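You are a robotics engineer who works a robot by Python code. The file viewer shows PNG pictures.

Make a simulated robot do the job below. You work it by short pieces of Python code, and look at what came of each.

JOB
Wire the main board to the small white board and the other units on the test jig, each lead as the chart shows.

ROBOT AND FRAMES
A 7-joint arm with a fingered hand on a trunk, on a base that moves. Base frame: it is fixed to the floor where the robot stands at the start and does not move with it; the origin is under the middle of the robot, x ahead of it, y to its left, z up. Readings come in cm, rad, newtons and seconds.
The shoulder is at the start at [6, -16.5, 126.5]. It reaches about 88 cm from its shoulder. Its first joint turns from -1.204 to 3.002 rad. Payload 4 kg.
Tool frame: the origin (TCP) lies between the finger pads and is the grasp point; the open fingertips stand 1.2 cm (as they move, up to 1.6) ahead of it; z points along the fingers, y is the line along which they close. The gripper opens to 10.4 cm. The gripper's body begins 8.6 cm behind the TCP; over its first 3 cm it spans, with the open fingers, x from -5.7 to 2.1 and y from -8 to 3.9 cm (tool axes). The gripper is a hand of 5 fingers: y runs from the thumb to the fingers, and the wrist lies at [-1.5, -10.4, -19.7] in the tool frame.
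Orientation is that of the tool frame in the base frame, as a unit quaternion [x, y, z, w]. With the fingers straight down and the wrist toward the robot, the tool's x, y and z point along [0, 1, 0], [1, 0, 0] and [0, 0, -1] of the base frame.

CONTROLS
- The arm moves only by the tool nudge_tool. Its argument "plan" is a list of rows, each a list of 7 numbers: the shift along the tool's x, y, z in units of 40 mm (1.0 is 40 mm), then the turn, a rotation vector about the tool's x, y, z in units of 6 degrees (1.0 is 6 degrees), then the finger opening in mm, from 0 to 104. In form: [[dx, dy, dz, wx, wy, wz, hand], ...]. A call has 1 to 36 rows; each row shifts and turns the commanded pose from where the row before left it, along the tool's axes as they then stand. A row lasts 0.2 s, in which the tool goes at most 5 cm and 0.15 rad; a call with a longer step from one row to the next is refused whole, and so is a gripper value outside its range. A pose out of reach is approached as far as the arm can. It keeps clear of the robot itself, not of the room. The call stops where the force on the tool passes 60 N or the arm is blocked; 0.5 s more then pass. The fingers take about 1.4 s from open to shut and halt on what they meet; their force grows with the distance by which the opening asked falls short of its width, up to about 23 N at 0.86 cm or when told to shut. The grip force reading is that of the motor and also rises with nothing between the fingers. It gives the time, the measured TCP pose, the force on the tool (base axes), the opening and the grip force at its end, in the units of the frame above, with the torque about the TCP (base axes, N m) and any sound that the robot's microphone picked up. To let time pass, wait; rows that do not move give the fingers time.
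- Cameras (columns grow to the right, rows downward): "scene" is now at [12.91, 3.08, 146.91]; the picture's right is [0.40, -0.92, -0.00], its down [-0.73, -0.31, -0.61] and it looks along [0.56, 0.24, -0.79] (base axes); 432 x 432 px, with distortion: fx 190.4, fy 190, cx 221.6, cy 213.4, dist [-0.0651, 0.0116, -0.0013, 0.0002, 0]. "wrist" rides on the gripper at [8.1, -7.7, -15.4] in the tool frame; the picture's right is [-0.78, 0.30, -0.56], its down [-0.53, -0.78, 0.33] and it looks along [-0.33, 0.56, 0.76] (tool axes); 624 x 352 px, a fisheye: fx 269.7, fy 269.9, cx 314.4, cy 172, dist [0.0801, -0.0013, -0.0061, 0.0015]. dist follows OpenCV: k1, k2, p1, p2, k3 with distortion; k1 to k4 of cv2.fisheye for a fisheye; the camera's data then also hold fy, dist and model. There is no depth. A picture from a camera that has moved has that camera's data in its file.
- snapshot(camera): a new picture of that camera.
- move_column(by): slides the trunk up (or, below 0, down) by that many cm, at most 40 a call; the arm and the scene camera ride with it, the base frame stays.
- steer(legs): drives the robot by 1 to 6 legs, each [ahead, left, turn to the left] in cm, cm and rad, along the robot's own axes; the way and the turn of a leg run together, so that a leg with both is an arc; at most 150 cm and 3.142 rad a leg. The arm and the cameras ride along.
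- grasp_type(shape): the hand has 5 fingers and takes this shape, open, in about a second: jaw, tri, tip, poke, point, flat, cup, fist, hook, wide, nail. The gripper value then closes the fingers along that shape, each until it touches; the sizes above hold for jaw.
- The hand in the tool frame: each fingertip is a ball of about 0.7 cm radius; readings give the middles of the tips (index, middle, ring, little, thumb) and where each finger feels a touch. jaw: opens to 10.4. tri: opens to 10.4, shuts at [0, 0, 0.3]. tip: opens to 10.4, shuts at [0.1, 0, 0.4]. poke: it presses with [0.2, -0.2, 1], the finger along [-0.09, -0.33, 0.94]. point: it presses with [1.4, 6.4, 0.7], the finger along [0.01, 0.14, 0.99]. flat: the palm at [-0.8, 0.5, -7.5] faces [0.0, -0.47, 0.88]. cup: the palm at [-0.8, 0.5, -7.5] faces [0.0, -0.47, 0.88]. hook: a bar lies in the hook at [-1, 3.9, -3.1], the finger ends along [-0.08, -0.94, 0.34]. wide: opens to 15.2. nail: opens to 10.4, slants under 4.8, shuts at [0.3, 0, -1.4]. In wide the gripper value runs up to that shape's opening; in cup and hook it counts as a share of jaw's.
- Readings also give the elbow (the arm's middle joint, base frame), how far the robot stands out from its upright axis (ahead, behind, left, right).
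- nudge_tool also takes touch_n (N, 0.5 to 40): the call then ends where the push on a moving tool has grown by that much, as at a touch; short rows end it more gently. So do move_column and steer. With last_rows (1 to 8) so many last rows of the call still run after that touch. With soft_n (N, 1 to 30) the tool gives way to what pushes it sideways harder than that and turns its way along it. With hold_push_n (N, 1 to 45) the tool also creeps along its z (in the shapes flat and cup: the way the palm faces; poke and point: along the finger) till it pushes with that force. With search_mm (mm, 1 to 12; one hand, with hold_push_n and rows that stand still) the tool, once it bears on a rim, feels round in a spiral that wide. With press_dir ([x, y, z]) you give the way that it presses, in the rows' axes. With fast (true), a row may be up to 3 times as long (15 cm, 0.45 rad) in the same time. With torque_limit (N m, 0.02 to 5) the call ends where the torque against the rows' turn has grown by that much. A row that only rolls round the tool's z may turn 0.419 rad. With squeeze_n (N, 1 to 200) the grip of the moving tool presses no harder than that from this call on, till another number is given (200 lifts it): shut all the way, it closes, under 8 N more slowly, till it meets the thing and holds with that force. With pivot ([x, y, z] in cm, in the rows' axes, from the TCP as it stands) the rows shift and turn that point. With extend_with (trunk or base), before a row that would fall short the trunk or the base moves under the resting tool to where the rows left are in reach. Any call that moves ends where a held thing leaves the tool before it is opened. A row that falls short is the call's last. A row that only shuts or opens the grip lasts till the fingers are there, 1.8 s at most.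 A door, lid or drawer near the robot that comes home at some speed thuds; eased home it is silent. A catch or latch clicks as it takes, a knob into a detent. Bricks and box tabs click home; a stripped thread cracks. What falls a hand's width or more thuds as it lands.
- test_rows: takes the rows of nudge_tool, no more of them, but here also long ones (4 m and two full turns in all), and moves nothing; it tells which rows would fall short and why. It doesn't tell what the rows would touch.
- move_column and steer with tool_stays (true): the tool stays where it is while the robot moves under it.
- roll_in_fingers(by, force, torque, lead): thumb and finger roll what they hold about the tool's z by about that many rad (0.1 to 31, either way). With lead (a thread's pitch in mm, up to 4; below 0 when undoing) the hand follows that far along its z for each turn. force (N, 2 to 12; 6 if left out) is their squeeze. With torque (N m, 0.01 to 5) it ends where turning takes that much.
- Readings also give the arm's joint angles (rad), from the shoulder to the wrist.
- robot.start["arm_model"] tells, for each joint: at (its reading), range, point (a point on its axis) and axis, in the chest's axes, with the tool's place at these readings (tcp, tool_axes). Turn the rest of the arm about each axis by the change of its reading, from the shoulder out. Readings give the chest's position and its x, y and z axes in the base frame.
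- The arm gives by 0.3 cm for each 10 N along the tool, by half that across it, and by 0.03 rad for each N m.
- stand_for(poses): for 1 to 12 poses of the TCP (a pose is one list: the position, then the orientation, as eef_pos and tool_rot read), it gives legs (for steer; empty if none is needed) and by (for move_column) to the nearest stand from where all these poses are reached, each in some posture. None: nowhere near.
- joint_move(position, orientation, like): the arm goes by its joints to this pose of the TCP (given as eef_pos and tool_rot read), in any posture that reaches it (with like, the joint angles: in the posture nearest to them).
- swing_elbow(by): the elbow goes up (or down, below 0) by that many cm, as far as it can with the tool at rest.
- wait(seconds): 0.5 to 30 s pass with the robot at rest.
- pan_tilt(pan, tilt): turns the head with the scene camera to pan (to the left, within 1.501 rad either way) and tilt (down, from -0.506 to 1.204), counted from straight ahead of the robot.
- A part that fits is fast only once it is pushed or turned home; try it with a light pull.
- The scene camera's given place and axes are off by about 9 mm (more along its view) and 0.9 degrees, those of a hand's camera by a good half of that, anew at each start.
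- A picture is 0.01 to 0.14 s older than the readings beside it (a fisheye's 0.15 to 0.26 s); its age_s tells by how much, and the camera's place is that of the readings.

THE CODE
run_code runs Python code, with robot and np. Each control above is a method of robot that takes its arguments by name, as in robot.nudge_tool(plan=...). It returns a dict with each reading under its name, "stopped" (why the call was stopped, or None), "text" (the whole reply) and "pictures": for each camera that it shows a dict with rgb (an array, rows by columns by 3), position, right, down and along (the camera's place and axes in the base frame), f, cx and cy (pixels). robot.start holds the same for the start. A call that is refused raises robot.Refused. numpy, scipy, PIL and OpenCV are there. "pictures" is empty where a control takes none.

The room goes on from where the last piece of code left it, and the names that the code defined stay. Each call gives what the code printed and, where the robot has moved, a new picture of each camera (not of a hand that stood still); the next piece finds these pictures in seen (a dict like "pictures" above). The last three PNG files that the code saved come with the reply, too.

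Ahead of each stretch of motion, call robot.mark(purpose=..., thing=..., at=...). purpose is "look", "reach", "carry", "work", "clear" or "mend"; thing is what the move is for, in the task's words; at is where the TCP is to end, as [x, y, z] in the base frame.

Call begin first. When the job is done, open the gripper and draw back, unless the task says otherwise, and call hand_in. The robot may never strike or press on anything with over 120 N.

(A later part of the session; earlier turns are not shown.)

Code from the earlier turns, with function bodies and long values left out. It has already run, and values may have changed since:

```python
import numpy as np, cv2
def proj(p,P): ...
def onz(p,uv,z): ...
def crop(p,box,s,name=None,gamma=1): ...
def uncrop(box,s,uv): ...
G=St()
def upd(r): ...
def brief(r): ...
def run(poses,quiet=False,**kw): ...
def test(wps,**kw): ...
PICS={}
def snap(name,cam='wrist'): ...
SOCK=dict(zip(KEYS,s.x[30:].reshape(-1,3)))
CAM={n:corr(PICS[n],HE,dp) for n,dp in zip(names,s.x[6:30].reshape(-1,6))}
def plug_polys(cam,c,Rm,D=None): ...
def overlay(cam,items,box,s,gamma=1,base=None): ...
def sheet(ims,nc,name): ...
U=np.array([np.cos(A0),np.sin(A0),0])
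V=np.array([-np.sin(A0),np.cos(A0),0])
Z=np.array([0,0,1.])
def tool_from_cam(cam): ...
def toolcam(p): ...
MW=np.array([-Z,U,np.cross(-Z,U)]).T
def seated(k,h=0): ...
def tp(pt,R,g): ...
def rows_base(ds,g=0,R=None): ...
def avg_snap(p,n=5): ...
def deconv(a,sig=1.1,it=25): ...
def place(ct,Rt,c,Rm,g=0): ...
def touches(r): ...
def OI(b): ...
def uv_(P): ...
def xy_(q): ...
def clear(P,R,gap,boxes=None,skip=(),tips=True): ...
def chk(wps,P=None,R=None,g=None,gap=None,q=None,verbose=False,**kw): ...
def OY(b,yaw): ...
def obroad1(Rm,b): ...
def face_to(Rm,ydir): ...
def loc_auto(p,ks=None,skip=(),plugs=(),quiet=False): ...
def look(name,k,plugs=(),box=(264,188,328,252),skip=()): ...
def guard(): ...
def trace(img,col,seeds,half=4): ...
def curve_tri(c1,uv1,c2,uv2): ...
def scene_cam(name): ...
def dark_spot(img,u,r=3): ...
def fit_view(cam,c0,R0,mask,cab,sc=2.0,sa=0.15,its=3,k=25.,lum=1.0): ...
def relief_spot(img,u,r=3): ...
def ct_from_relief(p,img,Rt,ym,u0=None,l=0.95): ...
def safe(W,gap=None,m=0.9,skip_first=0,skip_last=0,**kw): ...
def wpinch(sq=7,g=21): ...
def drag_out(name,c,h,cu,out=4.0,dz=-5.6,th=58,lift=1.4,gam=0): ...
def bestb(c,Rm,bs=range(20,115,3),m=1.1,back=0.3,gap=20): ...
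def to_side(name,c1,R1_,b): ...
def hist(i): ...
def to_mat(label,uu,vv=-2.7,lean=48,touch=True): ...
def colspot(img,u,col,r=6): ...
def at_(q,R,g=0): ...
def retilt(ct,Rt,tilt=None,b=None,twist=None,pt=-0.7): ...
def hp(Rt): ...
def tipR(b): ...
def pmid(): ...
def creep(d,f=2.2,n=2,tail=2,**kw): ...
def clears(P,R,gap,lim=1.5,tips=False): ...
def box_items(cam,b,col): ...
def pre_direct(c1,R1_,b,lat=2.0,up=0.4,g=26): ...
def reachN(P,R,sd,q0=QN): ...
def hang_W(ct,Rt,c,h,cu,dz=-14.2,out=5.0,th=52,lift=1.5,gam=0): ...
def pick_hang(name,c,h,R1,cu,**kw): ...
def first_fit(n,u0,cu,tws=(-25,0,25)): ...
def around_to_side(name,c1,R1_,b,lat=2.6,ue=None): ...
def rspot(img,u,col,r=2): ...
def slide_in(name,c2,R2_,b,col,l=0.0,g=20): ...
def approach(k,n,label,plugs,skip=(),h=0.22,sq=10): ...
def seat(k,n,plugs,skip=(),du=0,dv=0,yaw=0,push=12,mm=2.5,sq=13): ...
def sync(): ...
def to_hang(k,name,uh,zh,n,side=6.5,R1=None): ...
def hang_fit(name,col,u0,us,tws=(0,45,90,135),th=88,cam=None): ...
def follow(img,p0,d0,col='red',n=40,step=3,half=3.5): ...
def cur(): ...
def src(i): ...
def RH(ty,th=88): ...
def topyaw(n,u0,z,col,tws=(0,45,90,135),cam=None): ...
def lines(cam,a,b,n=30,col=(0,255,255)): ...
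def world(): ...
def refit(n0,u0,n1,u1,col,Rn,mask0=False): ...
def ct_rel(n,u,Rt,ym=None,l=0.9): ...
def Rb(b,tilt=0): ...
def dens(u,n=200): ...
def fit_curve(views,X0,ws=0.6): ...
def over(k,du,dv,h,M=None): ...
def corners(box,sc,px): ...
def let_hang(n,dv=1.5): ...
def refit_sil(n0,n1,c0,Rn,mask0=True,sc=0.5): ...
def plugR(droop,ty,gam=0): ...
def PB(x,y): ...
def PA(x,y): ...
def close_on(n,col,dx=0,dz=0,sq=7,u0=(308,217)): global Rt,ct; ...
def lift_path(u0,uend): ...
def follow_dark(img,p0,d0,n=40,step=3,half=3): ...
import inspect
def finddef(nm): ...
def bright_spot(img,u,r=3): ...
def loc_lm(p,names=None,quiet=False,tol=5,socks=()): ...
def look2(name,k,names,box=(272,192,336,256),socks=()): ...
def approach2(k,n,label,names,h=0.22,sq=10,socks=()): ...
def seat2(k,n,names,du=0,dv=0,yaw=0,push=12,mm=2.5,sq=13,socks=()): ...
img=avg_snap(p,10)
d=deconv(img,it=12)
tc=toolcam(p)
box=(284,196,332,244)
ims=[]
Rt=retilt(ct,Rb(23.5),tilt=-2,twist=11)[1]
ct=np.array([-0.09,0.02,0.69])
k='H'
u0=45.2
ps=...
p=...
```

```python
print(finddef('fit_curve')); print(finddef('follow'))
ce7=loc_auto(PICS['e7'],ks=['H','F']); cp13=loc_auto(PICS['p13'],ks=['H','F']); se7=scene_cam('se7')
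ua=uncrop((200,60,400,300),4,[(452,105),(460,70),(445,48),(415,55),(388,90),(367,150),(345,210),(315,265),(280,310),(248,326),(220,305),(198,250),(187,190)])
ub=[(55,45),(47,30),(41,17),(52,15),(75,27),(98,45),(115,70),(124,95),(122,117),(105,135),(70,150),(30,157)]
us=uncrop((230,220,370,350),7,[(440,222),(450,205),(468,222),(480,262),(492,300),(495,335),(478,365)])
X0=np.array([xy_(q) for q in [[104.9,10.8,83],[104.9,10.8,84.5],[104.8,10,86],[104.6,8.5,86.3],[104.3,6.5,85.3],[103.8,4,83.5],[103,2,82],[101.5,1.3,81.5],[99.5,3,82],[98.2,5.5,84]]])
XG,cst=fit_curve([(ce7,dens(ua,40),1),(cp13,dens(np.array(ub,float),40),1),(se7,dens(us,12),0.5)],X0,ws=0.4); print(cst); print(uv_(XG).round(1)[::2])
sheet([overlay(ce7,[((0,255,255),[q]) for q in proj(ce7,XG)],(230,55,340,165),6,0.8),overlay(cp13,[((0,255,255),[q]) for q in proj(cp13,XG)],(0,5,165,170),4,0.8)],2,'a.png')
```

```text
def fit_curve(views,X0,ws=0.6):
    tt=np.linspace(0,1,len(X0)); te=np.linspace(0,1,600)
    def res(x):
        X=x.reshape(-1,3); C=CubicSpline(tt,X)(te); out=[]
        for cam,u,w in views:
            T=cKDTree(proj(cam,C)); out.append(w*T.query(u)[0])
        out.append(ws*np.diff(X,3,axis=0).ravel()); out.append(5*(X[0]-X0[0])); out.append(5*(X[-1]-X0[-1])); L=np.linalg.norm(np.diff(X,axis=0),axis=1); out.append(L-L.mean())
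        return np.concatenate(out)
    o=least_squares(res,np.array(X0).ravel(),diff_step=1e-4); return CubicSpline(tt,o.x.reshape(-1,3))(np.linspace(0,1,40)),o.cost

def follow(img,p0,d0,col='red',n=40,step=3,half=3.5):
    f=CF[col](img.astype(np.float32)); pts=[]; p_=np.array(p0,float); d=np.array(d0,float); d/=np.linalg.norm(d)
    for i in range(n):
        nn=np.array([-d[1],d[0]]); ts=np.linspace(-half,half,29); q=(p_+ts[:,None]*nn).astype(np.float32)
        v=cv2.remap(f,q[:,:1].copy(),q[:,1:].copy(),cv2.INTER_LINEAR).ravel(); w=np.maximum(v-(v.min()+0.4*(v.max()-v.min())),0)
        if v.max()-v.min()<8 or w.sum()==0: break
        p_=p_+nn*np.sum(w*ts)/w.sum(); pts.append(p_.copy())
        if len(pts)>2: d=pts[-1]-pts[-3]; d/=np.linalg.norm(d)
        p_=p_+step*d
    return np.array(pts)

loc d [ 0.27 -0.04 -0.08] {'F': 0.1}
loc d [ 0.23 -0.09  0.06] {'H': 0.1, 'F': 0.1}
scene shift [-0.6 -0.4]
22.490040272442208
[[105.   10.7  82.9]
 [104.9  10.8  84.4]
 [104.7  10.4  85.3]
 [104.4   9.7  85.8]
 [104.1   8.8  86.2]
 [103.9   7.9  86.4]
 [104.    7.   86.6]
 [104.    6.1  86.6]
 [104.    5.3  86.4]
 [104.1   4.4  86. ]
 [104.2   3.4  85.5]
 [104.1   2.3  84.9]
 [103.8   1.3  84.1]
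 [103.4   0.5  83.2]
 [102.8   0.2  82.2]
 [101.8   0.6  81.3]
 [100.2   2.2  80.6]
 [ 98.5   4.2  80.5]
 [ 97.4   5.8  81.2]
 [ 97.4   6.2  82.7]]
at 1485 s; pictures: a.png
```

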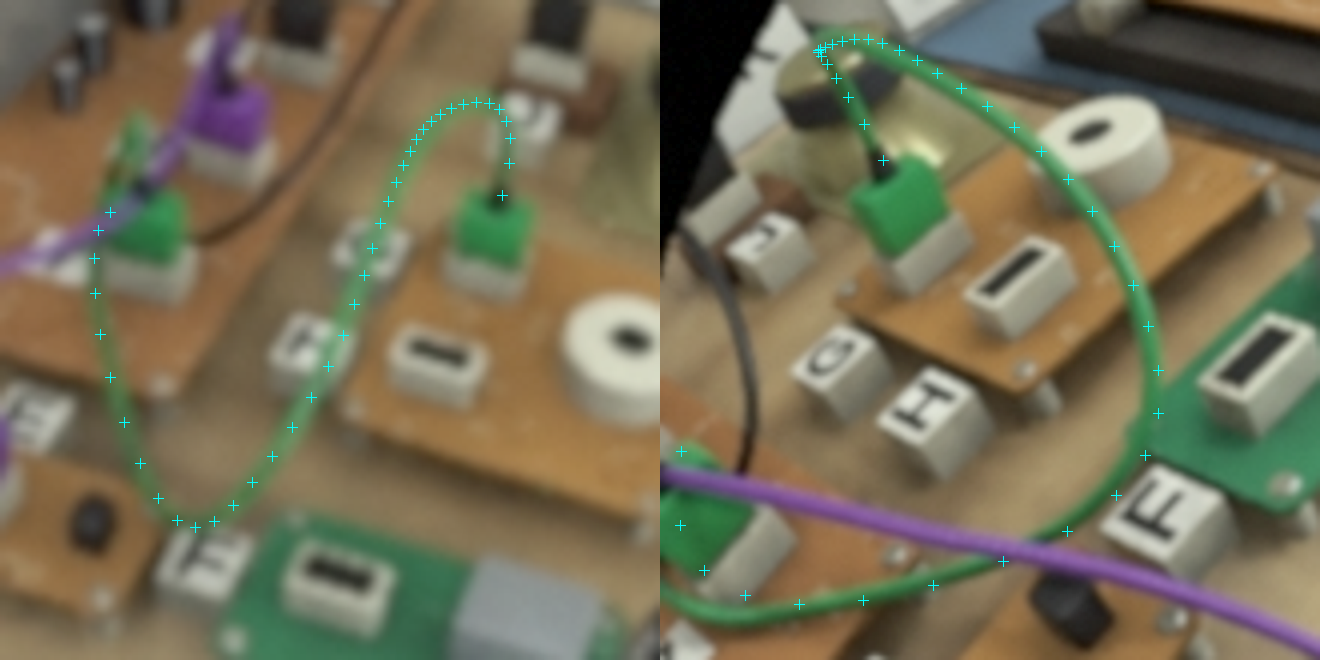

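```python
sync(); hv=place(ct,Rt,seated(k,0.71+0.7),MW); RA=hv[1]
W=[at_([111,-6,88.2],OI(27)),at_([111,-1,87.6],OI(26)),at_([109.3,3.5,86.4],RA),at_([107.2,6.3,85],RA),at_([105.5,7.0,83.9],RA),hv]
ps=safe(W,gap=7,v=1.8,acc=3,m=0.8,smooth=1.5); chk(W,gap=7); t=test(W+[place(ct,Rt,seated(k,-0.4),MW)]); print(t[:300])
if ps and t.startswith('every'):
    r=run(ps,touch_n=5); print(r['fingertips']); p=snap('tmp'); p=look('e8',k,plugs=[],box=(264,184,344,264)); s=snap('se8','scene'); crop(s,(260,235,350,325),10,'b.png',gamma=0.7)
```

```text
rows 15 clear [8.57, 7.97, 7.06, 6.1, 5.28, 4.84, 4.41, 3.94, 3.5, 3.0, 2.64, 1.87, 1.61, 1.37, 1.24] every row is in reach OK
rows 9 clear [8.24, 6.74, 5.23, 4.51, 3.76, 2.91, 1.95, 1.59, 1.24] min (1.24, 'SG', [0.1, 1.3, 0.1]) arm (13.9, 'switch') ik 0.0 margin 0.51 q [ 0.05  0.91 -0.38  1.04 -1.16  0.49  2.49]
every row is in reach
fingertips at the last pose, as now bent (base frame): [[104.7, 13.0, 81.8], [107.7, 11.1, 87.0], [109.6, 10.7, 87.1], [110.8, 10.5, 87.1], [104.4, 11.1, 81.8]]
t 1493.8 | eef_pos [104.88, 12.02, 83.84] | tool_rot [0.069, 0.976, 0.03, -0.204] | wrist_force [0.3, 0.4, 0.1] | wrist_torque [-0.04, 0.04, -0.03] | finger_gap 0.43 | grip_force 6.7 | joint angles [0.047, 0.923, -0.394, 1.042, -1.136, 0.485, 2.482] | elbow [104.3, -25.89, 118.89]
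   >> None ['touch: [[0.08, 0.46, 0.42], -, -, -, [0.14, -0.47, 0.32]]', "joints allow a turn about the tool's z of: [0.0, -0.698]"]
   err [ 0.26  0.03 -0.07] [-0.22  0.28 -0.13]
[[0.05, 0.83, 0.42], [-0.78, -0.29, -5.85], [-2.45, -0.45, -6.58], [-3.7, -0.48, -7.06], [0.07, -0.98, 0.29]]
loc d [ 0.14  0.04 -0.06] {'6': 0.1, '10': 0.1, 'F': 0.1}
nose [ 0.32 -0.    0.6 ] pinch over socket [ 0.26 -0.03  2.37]
at 1494 s; pictures: scene, wrist, a.png, b.png
```

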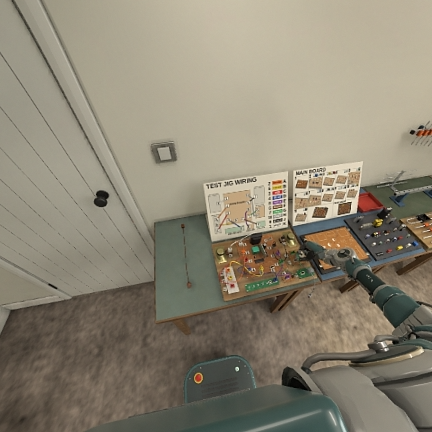

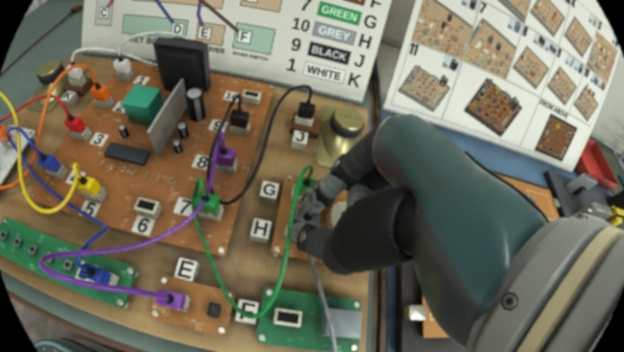

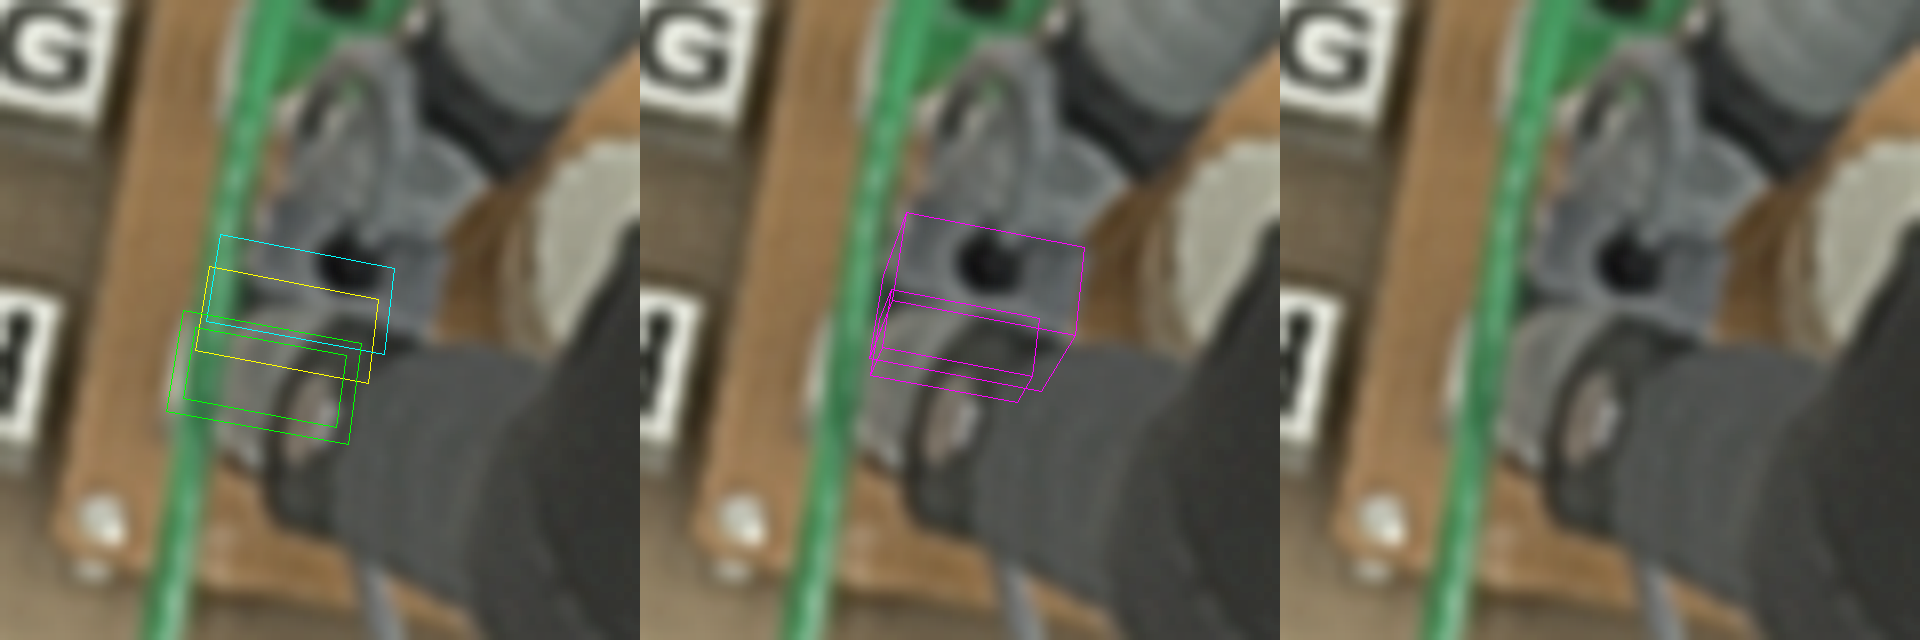

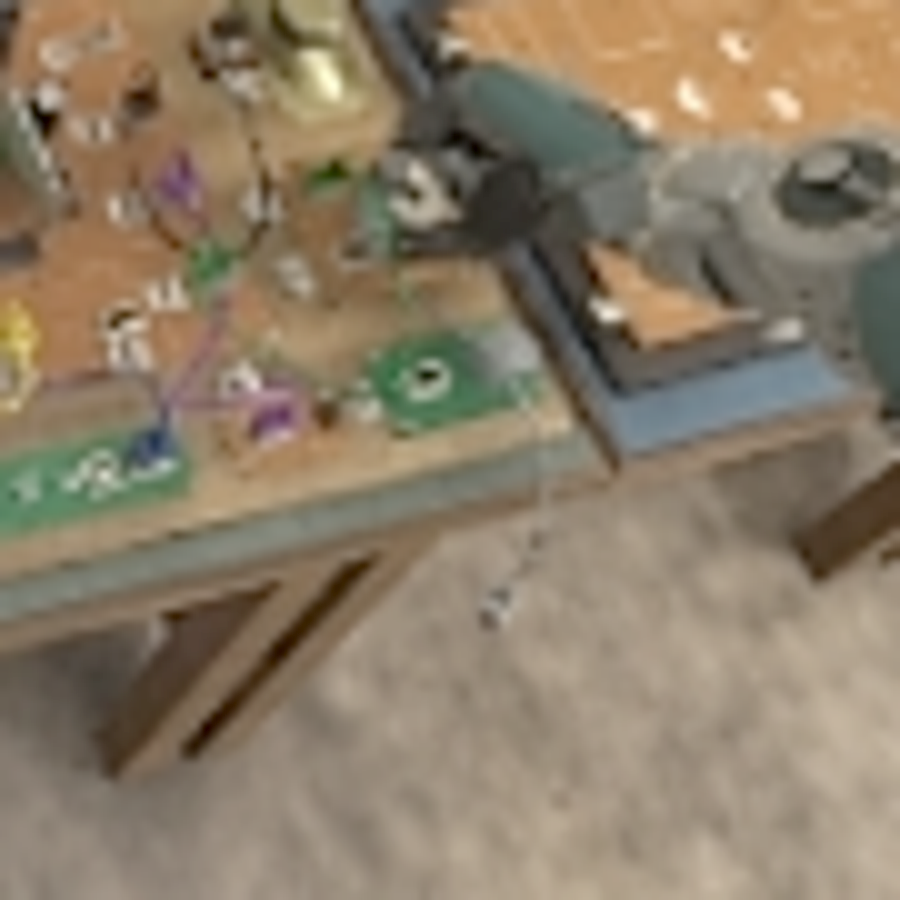

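```python
print(ct_rel('e8',(307.6,216.6),Rt),ct); ct=np.array([-0.06,0.0,0.69]); Rt=retilt(ct,Rt,twist=10)[1]
p=approach(k,'e9',"grey lead, plug into socket H",[],h=0.24)
```

```text
(array([ 0.  , -0.08,  0.54]), array([-0.19,  0.02,  0.01])) [-0.09  0.02  0.69]
t 1494.9 | eef_pos [104.47, 12.07, 83.51] | tool_rot [0.057, 0.977, 0.033, -0.202] | wrist_force [0.8, -0.4, 0.2] | wrist_torque [-0.03, -0.01, -0.01] | finger_gap 0.34 | grip_force 9.9 | joint angles [0.052, 0.906, -0.384, 1.025, -1.131, 0.501, 2.435] | elbow [103.57, -25.72, 118.47]
   >> None ['touch: [[0.08, 0.55, 0.39], -, -, -, [0.09, -0.5, 0.29]]', "joints allow a turn about the tool's z of: [0.0, -0.524]"]
   err [-0.18  0.06  0.07] [ 0.38 -0.04  0.14]
[[0.2, 0.84, 0.42], [-0.78, -0.29, -5.85], [-2.45, -0.45, -6.58], [-3.7, -0.48, -7.06], [0.0, -1.05, 0.31]]
loc d [0.05 0.1  0.  ] {'6': 0.1, '10': 0.1, 'F': 0.1}
nose [-0.03  0.02  0.21] pinch over socket [-0.03  0.02  1.98]
at 1495 s; pictures: scene, wrist, a.png
```

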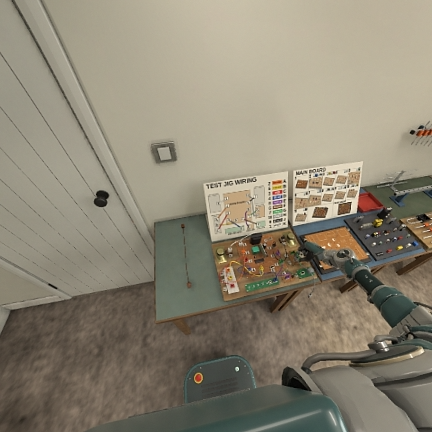

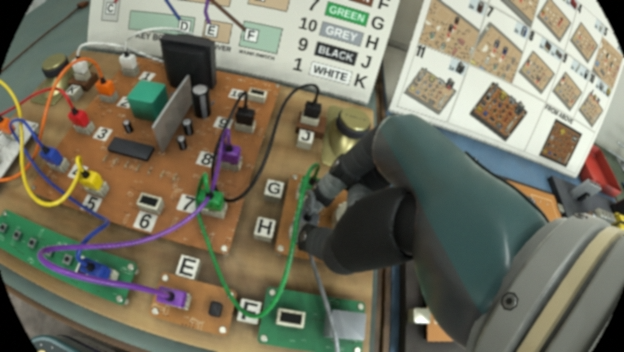

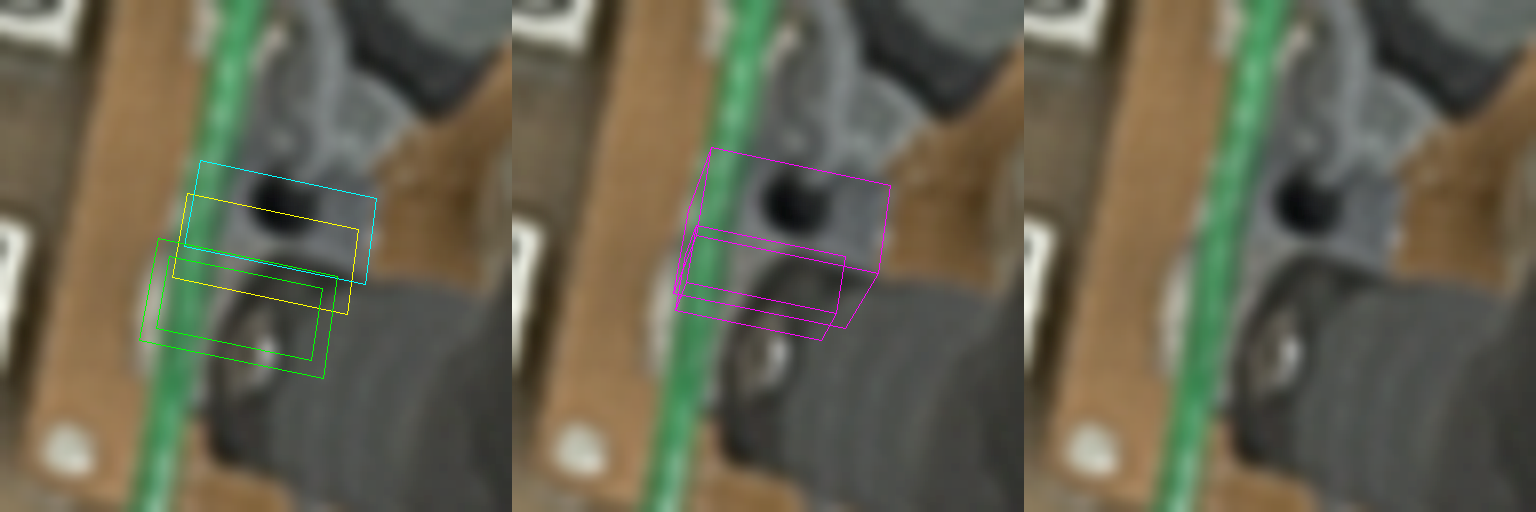

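```python
ok=seat(k,'e10',[],du=0.04,dv=-0.02,yaw=0); print(ok)
```

```text
down [104.47, 12.13, 83.25] [0.4, -0.1, 1.8] True
t 1500.6 | eef_pos [104.62, 11.85, 82.22] | tool_rot [0.057, 0.974, 0.036, -0.218] | wrist_force [-0.5, -2.9, 5.2] | wrist_torque [0.01, 0.02, -0.03] | finger_gap 0.03 | grip_force 13.0 | joint angles [0.077, 0.848, -0.344, 0.929, -1.08, 0.56, 2.327] | elbow [102.55, -25.11, 117.12]
   >> stopped in row 6: it sank and bears again, or is held from two sides; the commanded pose is now the measured one ['mean force: [-0.16, -1.06, 7.18]', 'touch: [[0.5, 0.11, 0.27], -, -, -, [-0.39, -0.15, 0.16]]', "joints allow a turn about the tool's z of: [0.175, -0.524]", 'the tool went since the first touch: [-0.07, -0.27, -0.84]', 'stopped in row 6: it sank and bears again, or is held from two sides; the commanded pose is now the measured one']
[[0.94, 0.41, 0.29], [-0.78, -0.29, -5.85], [-2.45, -0.45, -6.58], [-3.7, -0.48, -7.06], [-0.82, -0.29, 0.03]]
loc d [ 0.09  0.03 -0.06] {'6': 0.1, '10': 0.1, 'F': 0.1}
nose [-0.07 -0.14 -0.96] pinch over socket [ 0.05 -0.22  0.9 ]
False
at 1502 s; pictures: scene, wrist, a.png
```

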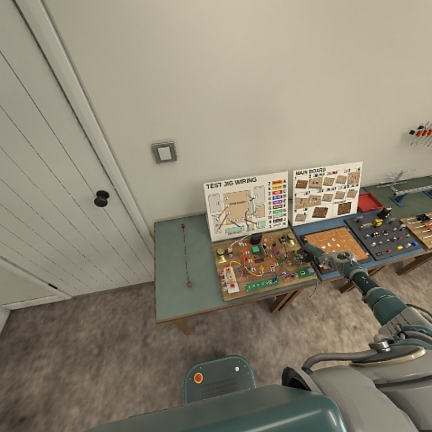

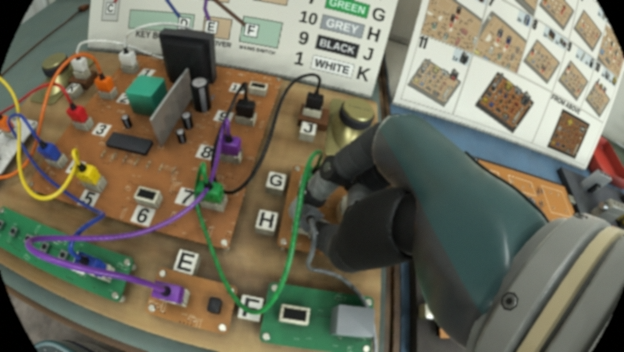

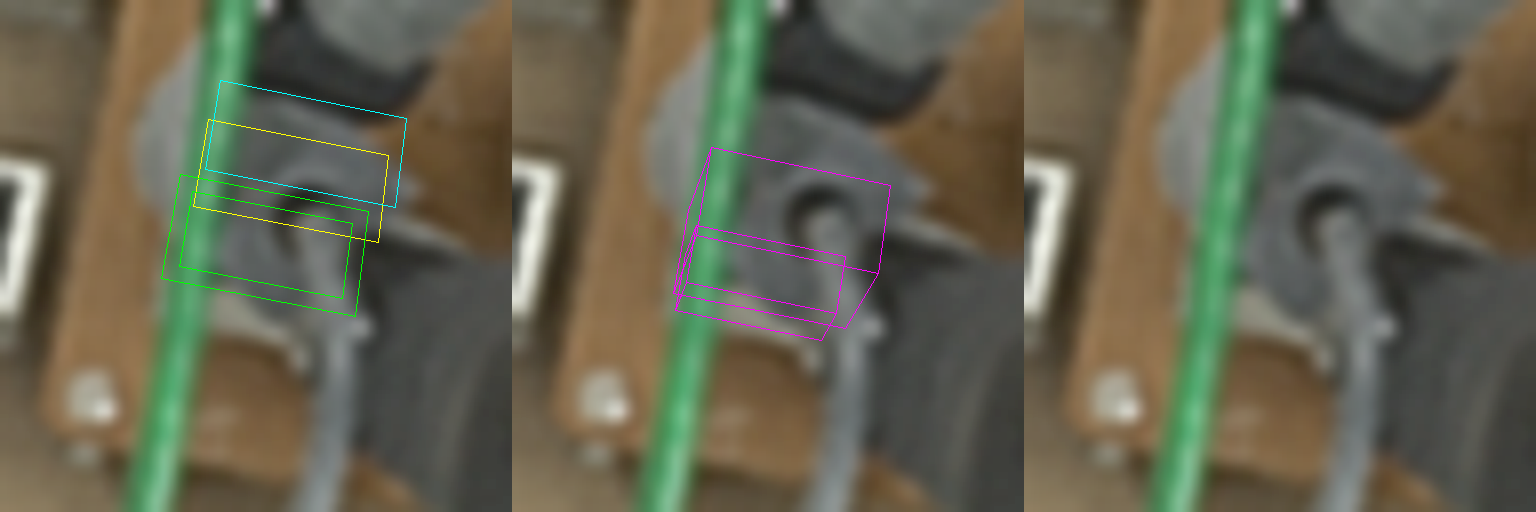

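```python
sync(); robot.mark(purpose="mend",thing="grey lead, plug rolled in the fingers: lift off socket H and set down",at=xy_([108.9,12.3,83]).tolist())
R0=G.R; q=uv_(G.P); print(q)
W=[(G.P+1.5*Z,R0,0),(G.P+3.0*Z+0.8*U,R0,0)]; ps=safe(W,gap=4,m=0.2,skip_first=2,v=1.0,smooth=1)
for z_ in (83.4,83,82.6): print(z_,clears(xy_([108.9,12.6,z_]),R0,12,lim=1.5))
r=run(ps); print(r['fingertips']); p=snap('tmp'); p=snap('e11'); crop(deconv(avg_snap(p,4),it=8),(264,176,360,272),9,'a.png',gamma=0.7)
```

```text
[105.06   6.92  82.22]
rows 6 clear [0.15, 0.69, 1.43, 1.76, 2.05, 2.14] every row is in reach OK
83.4 {'cyl': (0.97, [0.0, -2.4, -1.2])}
83 {'cyl': (0.57, [0.0, -2.4, -1.2])}
82.6 {'cyl': (0.17, [0.0, -2.4, -1.2])}
t 1503.5 | eef_pos [105.4, 11.97, 85.07] | tool_rot [0.057, 0.974, 0.036, -0.215] | wrist_force [0.6, -0.5, 0.1] | wrist_torque [0.01, -0.01, -0.01] | finger_gap 0.0 | grip_force 13.4 | joint angles [0.037, 0.935, -0.356, 1.035, -1.077, 0.539, 2.417] | elbow [104.65, -26.07, 119.12]
   >> None ['touch: [[0.5, 0.15, 0.0], -, -, -, [-0.41, 0.01, -0.04]]', "joints allow a turn about the tool's z of: [0.175, -0.524]"]
   err [-0.02  0.08 -0.15] [-0.02 -0.33 -0.01]
[[0.87, 0.2, 0.33], [-0.78, -0.29, -5.85], [-2.45, -0.45, -6.58], [-3.7, -0.48, -7.06], [-0.81, 0.01, -0.09]]
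at 1504 s; pictures: scene, wrist, a.png
```

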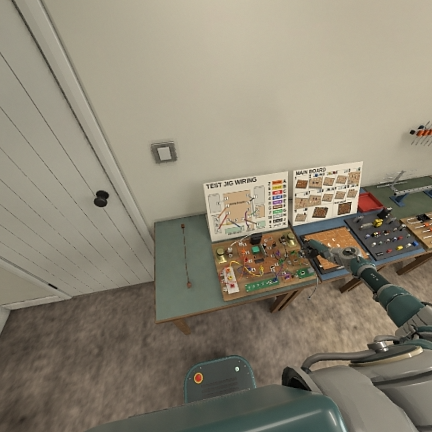

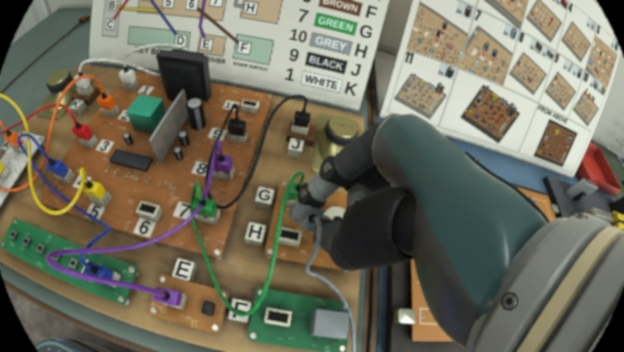

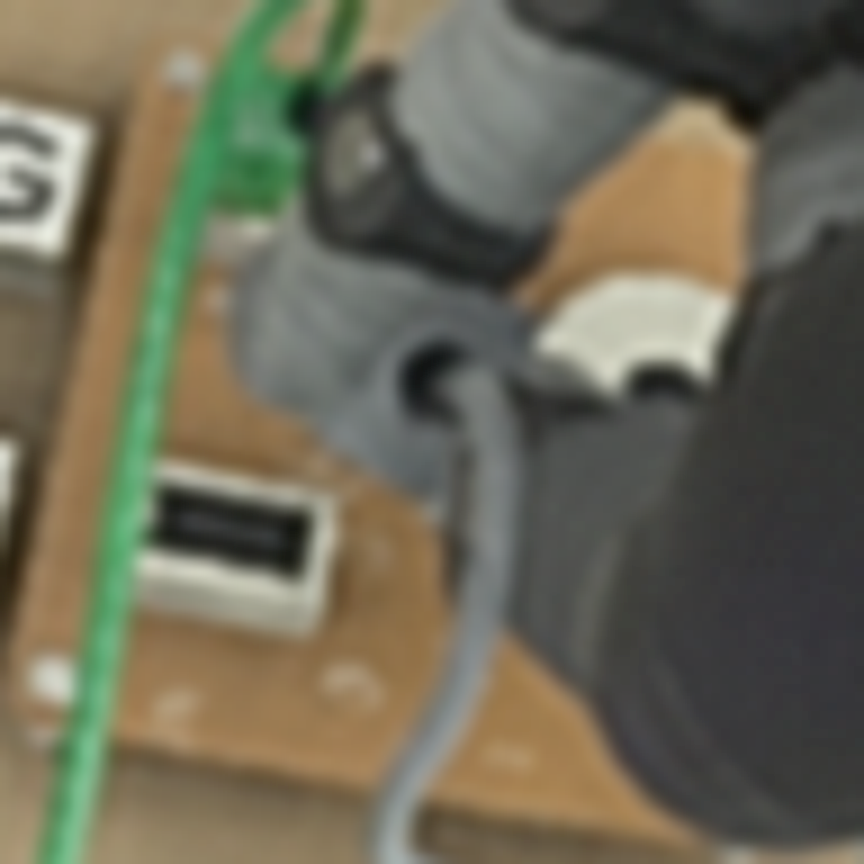

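```python
sync(); W=[(xy_([108.3,9.5,85.6]),R0,0),(xy_([108.9,12.4,84.8]),R0,0),(xy_([108.9,12.9,83.3]),R0,0)]; ps=safe(W,gap=4,m=0.6,v=1.3,smooth=1); print(test(W)[:60])
if ps:
    r=run(ps,touch_n=2.5); print(r['fingertips'])
    r=upd(robot.nudge_tool(plan=[[0,0,0,0,0,0,0]]*5,squeeze_n=5)); print(r['finger_gap'],r['grip_force'],touches(r),r['fingertips'])
    p=snap('tmp'); p=snap('e12'); crop(deconv(avg_snap(p,4),it=8),(264,176,360,272),9,'a.png',gamma=0.7)
```

```text
rows 9 clear [1.89, 1.71, 1.65, 1.74, 1.52, 1.24, 1.0, 0.67, 0.58] every row is in reach NOT RUN
every row is in reach
fingertips at the last pose, as now be
at 1504 s; pictures: scene, wrist
```

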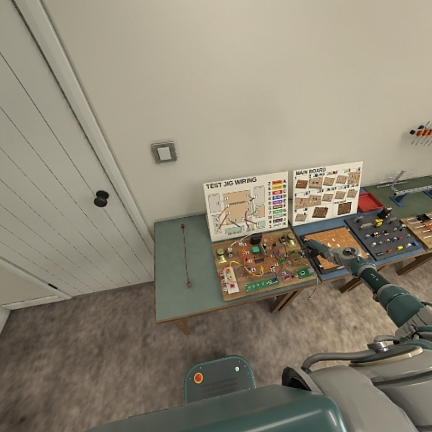

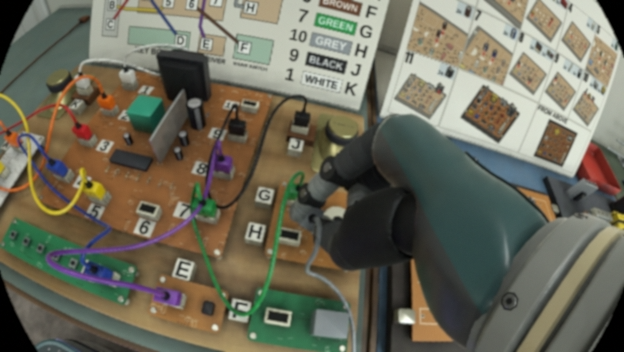

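```python
W[-1]=(xy_([108.9,12.9,83.6]),R0,0); ps=safe(W,gap=4,m=0.6,v=1.3,smooth=1)
if ps:
    r=run(ps,touch_n=2.5); print(r['fingertips'])
    r=upd(robot.nudge_tool(plan=[[0,0,0,0,0,0,0]]*5,squeeze_n=5)); print(r['finger_gap'],r['grip_force'],touches(r),r['fingertips'])
    p=snap('tmp'); p=snap('e12'); crop(deconv(avg_snap(p,4),it=8),(264,176,360,272),9,'a.png',gamma=0.7)
```

```text
rows 9 clear [1.9, 1.72, 1.64, 1.75, 1.56, 1.27, 1.09, 0.84, 0.75] every row is in reach OK
t 1507.3 | eef_pos [108.17, 17.97, 83.65] | tool_rot [0.057, 0.974, 0.037, -0.216] | wrist_force [0.3, -0.3, 0.3] | wrist_torque [-0.02, -0.02, 0.01] | finger_gap 0.0 | grip_force 13.0 | joint angles [0.438, 0.756, -0.405, 0.492, -1.112, 0.756, 2.18] | elbow [100.01, -16.23, 117.47]
   >> None ['touch: [[0.52, 0.21, -0.08], -, -, -, [-0.38, 0.05, -0.09]]', "joints allow a turn about the tool's z of: [0.175, 0.0]"]
   err [-0.   -0.03  0.05] [ 0.1  -0.23 -0.03]
[[0.88, 0.0, 0.31], [-0.78, -0.29, -5.85], [-2.45, -0.45, -6.58], [-3.7, -0.48, -7.06], [-0.81, 0.01, -0.09]]
0.0 4.8 [[0.07, 0.19, 0.38], None, None, None, [-0.63, -0.62, 0.18]] [[0.25, 0.48, 0.45], [-0.85, -0.27, -5.67], [-2.45, -0.53, -6.54], [-3.63, -0.58, -6.99], [-0.93, -0.98, 0.13]]
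at 1510 s; pictures: scene, wrist, a.png
```

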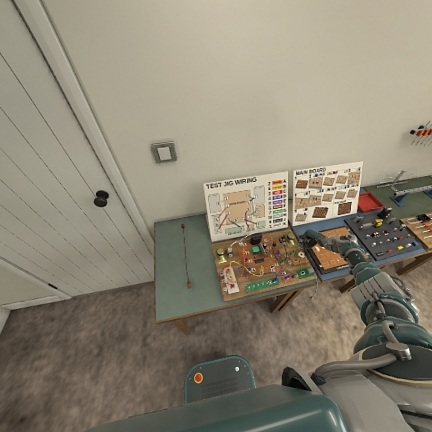

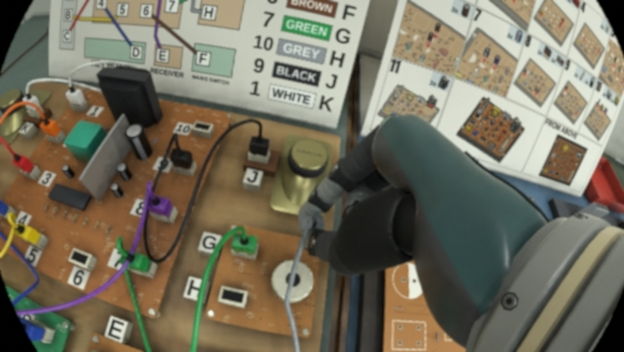

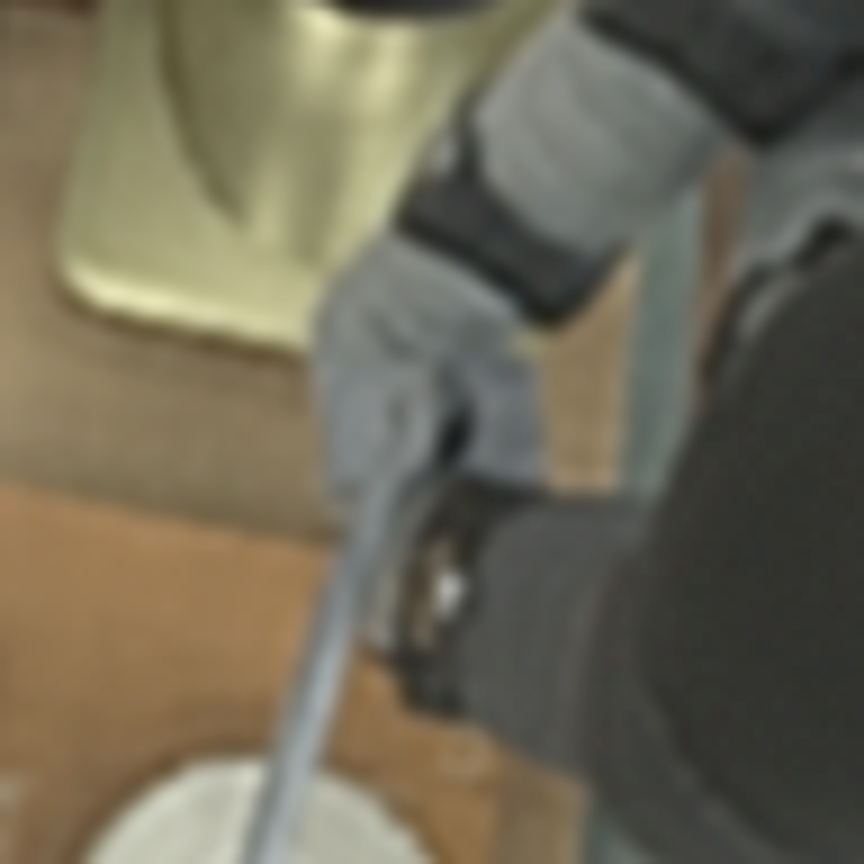

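```python
r=upd(robot.nudge_tool(plan=[[0,0,0,0,0,0,0]]*5,squeeze_n=1.5)); print(r['finger_gap'],r['grip_force'],touches(r),r['fingertips'])
p=snap('tmp'); p=snap('e13'); crop(deconv(avg_snap(p,4),it=8),(264,176,360,272),9,'a.png',gamma=0.7)
```

```text
0.0 1.7 [[0.14, 0.33, 0.51], None, None, None, [-0.42, -0.61, 0.2]] [[0.12, 0.82, 0.56], [-0.85, -0.42, -5.03], [-2.55, -0.63, -5.97], [-3.61, -0.81, -6.49], [-0.46, -1.14, 0.28]]
at 1511 s; pictures: scene, wrist, a.png
```

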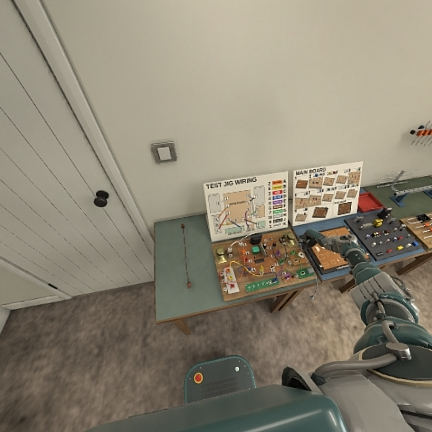

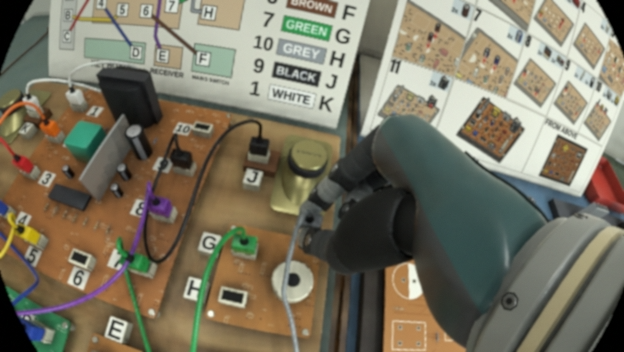

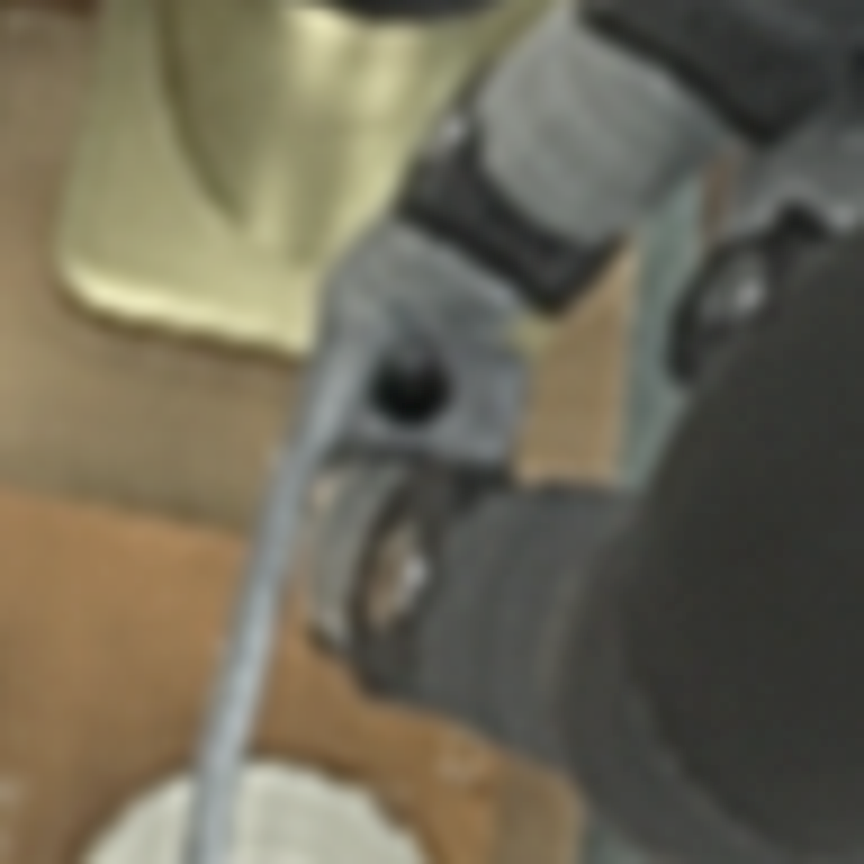

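```python
sync(); r=upd(robot.nudge_tool(plan=rows_base([-0.15*Z]*6),touch_n=1.5)); brief(r); sync()
r=run([(G.P,G.R,13)],quiet=True,squeeze_n=7); r=upd(robot.wait(seconds=0.7)); p=snap('tmp'); p=snap('e14'); s=snap('se14','scene')
sheet([crop(deconv(avg_snap(p,4),it=8),(254,176,370,312),6,gamma=0.7),crop(s,(280,235,350,315),10,gamma=0.7)],2,'a.png')
```

```text
t 1513.0 | eef_pos [108.05, 18.01, 82.79] | tool_rot [0.057, 0.974, 0.038, -0.216] | wrist_force [-0.7, 0.4, 0.2] | wrist_torque [0.02, 0.02, 0.01] | finger_gap 0.0 | grip_force 1.5 | joint angles [0.469, 0.728, -0.4, 0.419, -1.105, 0.771, 2.126] | elbow [99.63, -15.28, 117.64]
   >> None ['touch: [[0.15, 0.29, 0.56], -, -, -, [-0.39, -0.43, 0.23]]', "joints allow a turn about the tool's z of: [0.175, 0.0]"]
at 1515 s; pictures: scene, wrist, a.png
```

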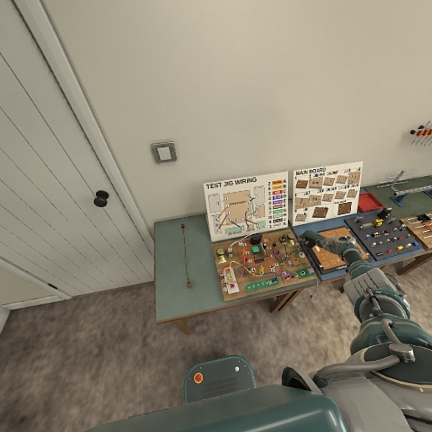

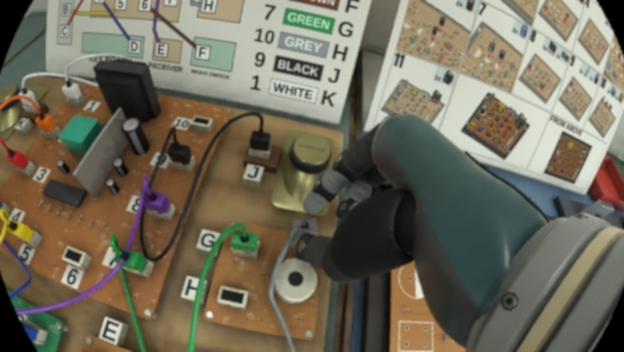

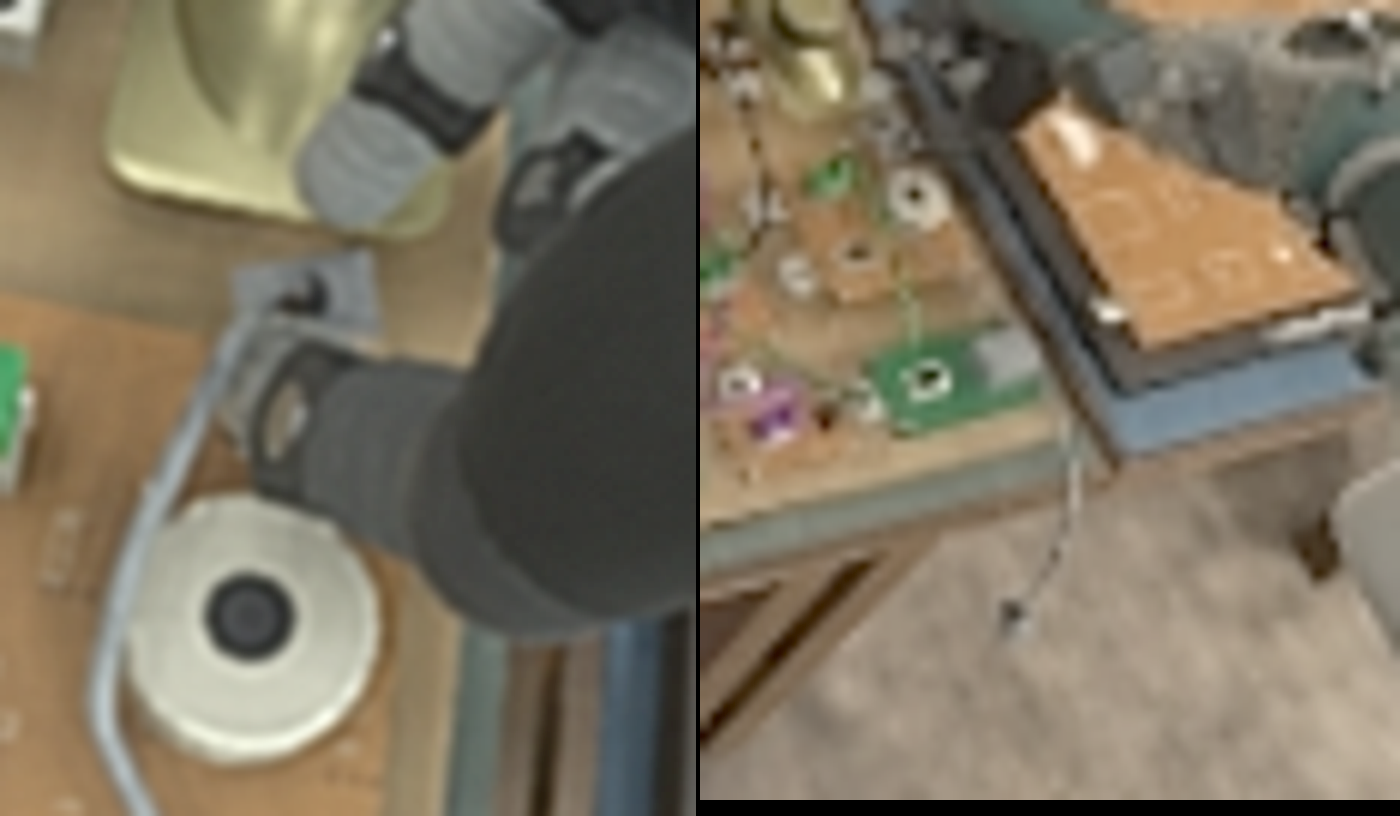

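```python
p=PICS['e14']; cam=loc_auto(p,ks=['6','10','H']); img=avg_snap(p,10); cam['rgb']=img.astype(np.uint8); CAM['e14']=cam; G.P,G.R=tool_from_cam(cam); print(uv_(G.P),G.r['fingertips'])
d=deconv(img,it=12); bx=(284,205,328,245); dd=np.clip((d.astype(float)-20)*1.6,0,255).astype(np.uint8); crop(dd,bx,20,'a.png')
for z_ in (81.2,81.5,82,82.6): print(z_,uv_(onz(cam,[(304.3,225.2)],z_)))
print('board edge',uv_(onz(cam,uncrop((254,176,370,312),6,[(5,292),(220,335)]),80.28)),'plate',uv_(onz(cam,uncrop((254,176,370,312),6,[(130,185),(420,238)]),79.3)))
print('cyl',uv_(onz(cam,uncrop((254,176,370,312),6,[(250,615),(250,495),(380,620)]),82.4)))
print(uv_(np.array([G.P+G.R.apply(t_) for t_ in np.array(G.r['fingertips'])[[0,4]]])))
```

```text
loc d [ 0.1   0.02 -0.07] {'6': 0.0, '10': 0.0, 'H': 0.0}
[108.94  12.93  82.76] [[0.13, 1.3, 0.31], [-0.94, -0.45, -4.73], [-2.51, -0.7, -5.65], [-3.68, -0.8, -6.2], [-0.09, -1.48, 0.29]]
81.2 [[108.79  13.13  81.2 ]]
81.5 [[108.76  12.99  81.5 ]]
82 [[108.71  12.76  82.  ]]
82.6 [[108.66  12.49  82.6 ]]
board edge [[105.13  12.78  80.28]
 [107.9   12.8   80.28]] plate [[106.34  15.14  79.3 ]
 [110.47  15.24  79.3 ]]
cyl [[108.63   8.85  82.4 ]
 [108.42  10.15  82.4 ]
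 [110.     9.03  82.4 ]]
[[108.93  14.26  82.59]
 [108.65  11.49  82.39]]
at 1515 s; pictures: a.png
```

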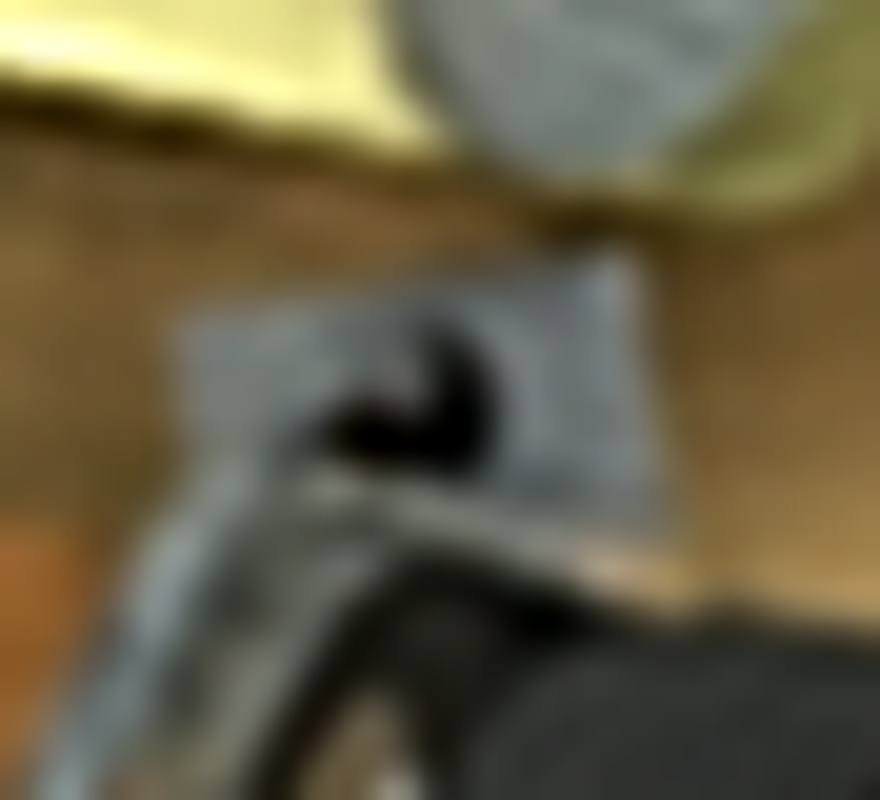

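```python
sync(); W=[(G.P+1.2*Z+0.8*U,G.R,15),(G.P+4.0*Z+1.5*U-1.5*V,G.R,18)]; G.g=13; ps=safe(W,m=0.3,skip_first=1,v=1.3,smooth=1)
if ps:
    robot.mark(purpose="mend",thing="grey lead: leave the set-down plug and go for its hanging plug",at=xy_([110.5,-7,71]).tolist())
    r=run(ps,touch_n=4); r=upd(robot.wait(seconds=0.5)); p=snap('tmp'); p=snap('e15'); s=snap('se15','scene')
    sheet([crop(deconv(avg_snap(p,4),it=8),(234,176,370,352),5,gamma=0.7),crop(s,(280,235,350,315),11,gamma=0.7)],2,'a.png')
```

```text
rows 6 clear [0.05, 0.43, 1.04, 1.96, 2.71, 2.97] every row is in reach OK
t 1517.6 | eef_pos [109.65, 16.41, 86.82] | tool_rot [0.057, 0.974, 0.036, -0.215] | wrist_force [-0.1, -0.4, 0.3] | wrist_torque [0.02, 0.02, 0.01] | finger_gap 1.67 | grip_force 0.1 | joint angles [0.309, 0.883, -0.41, 0.726, -1.094, 0.719, 2.325] | elbow [103.49, -20.07, 119.41]
   >> None ["joints allow a turn about the tool's z of: [0.349, -0.175]"]
   err [ 0.04 -0.19  0.04] [-0.01 -0.11 -0.  ]
at 1518 s; pictures: scene, wrist, a.png
```

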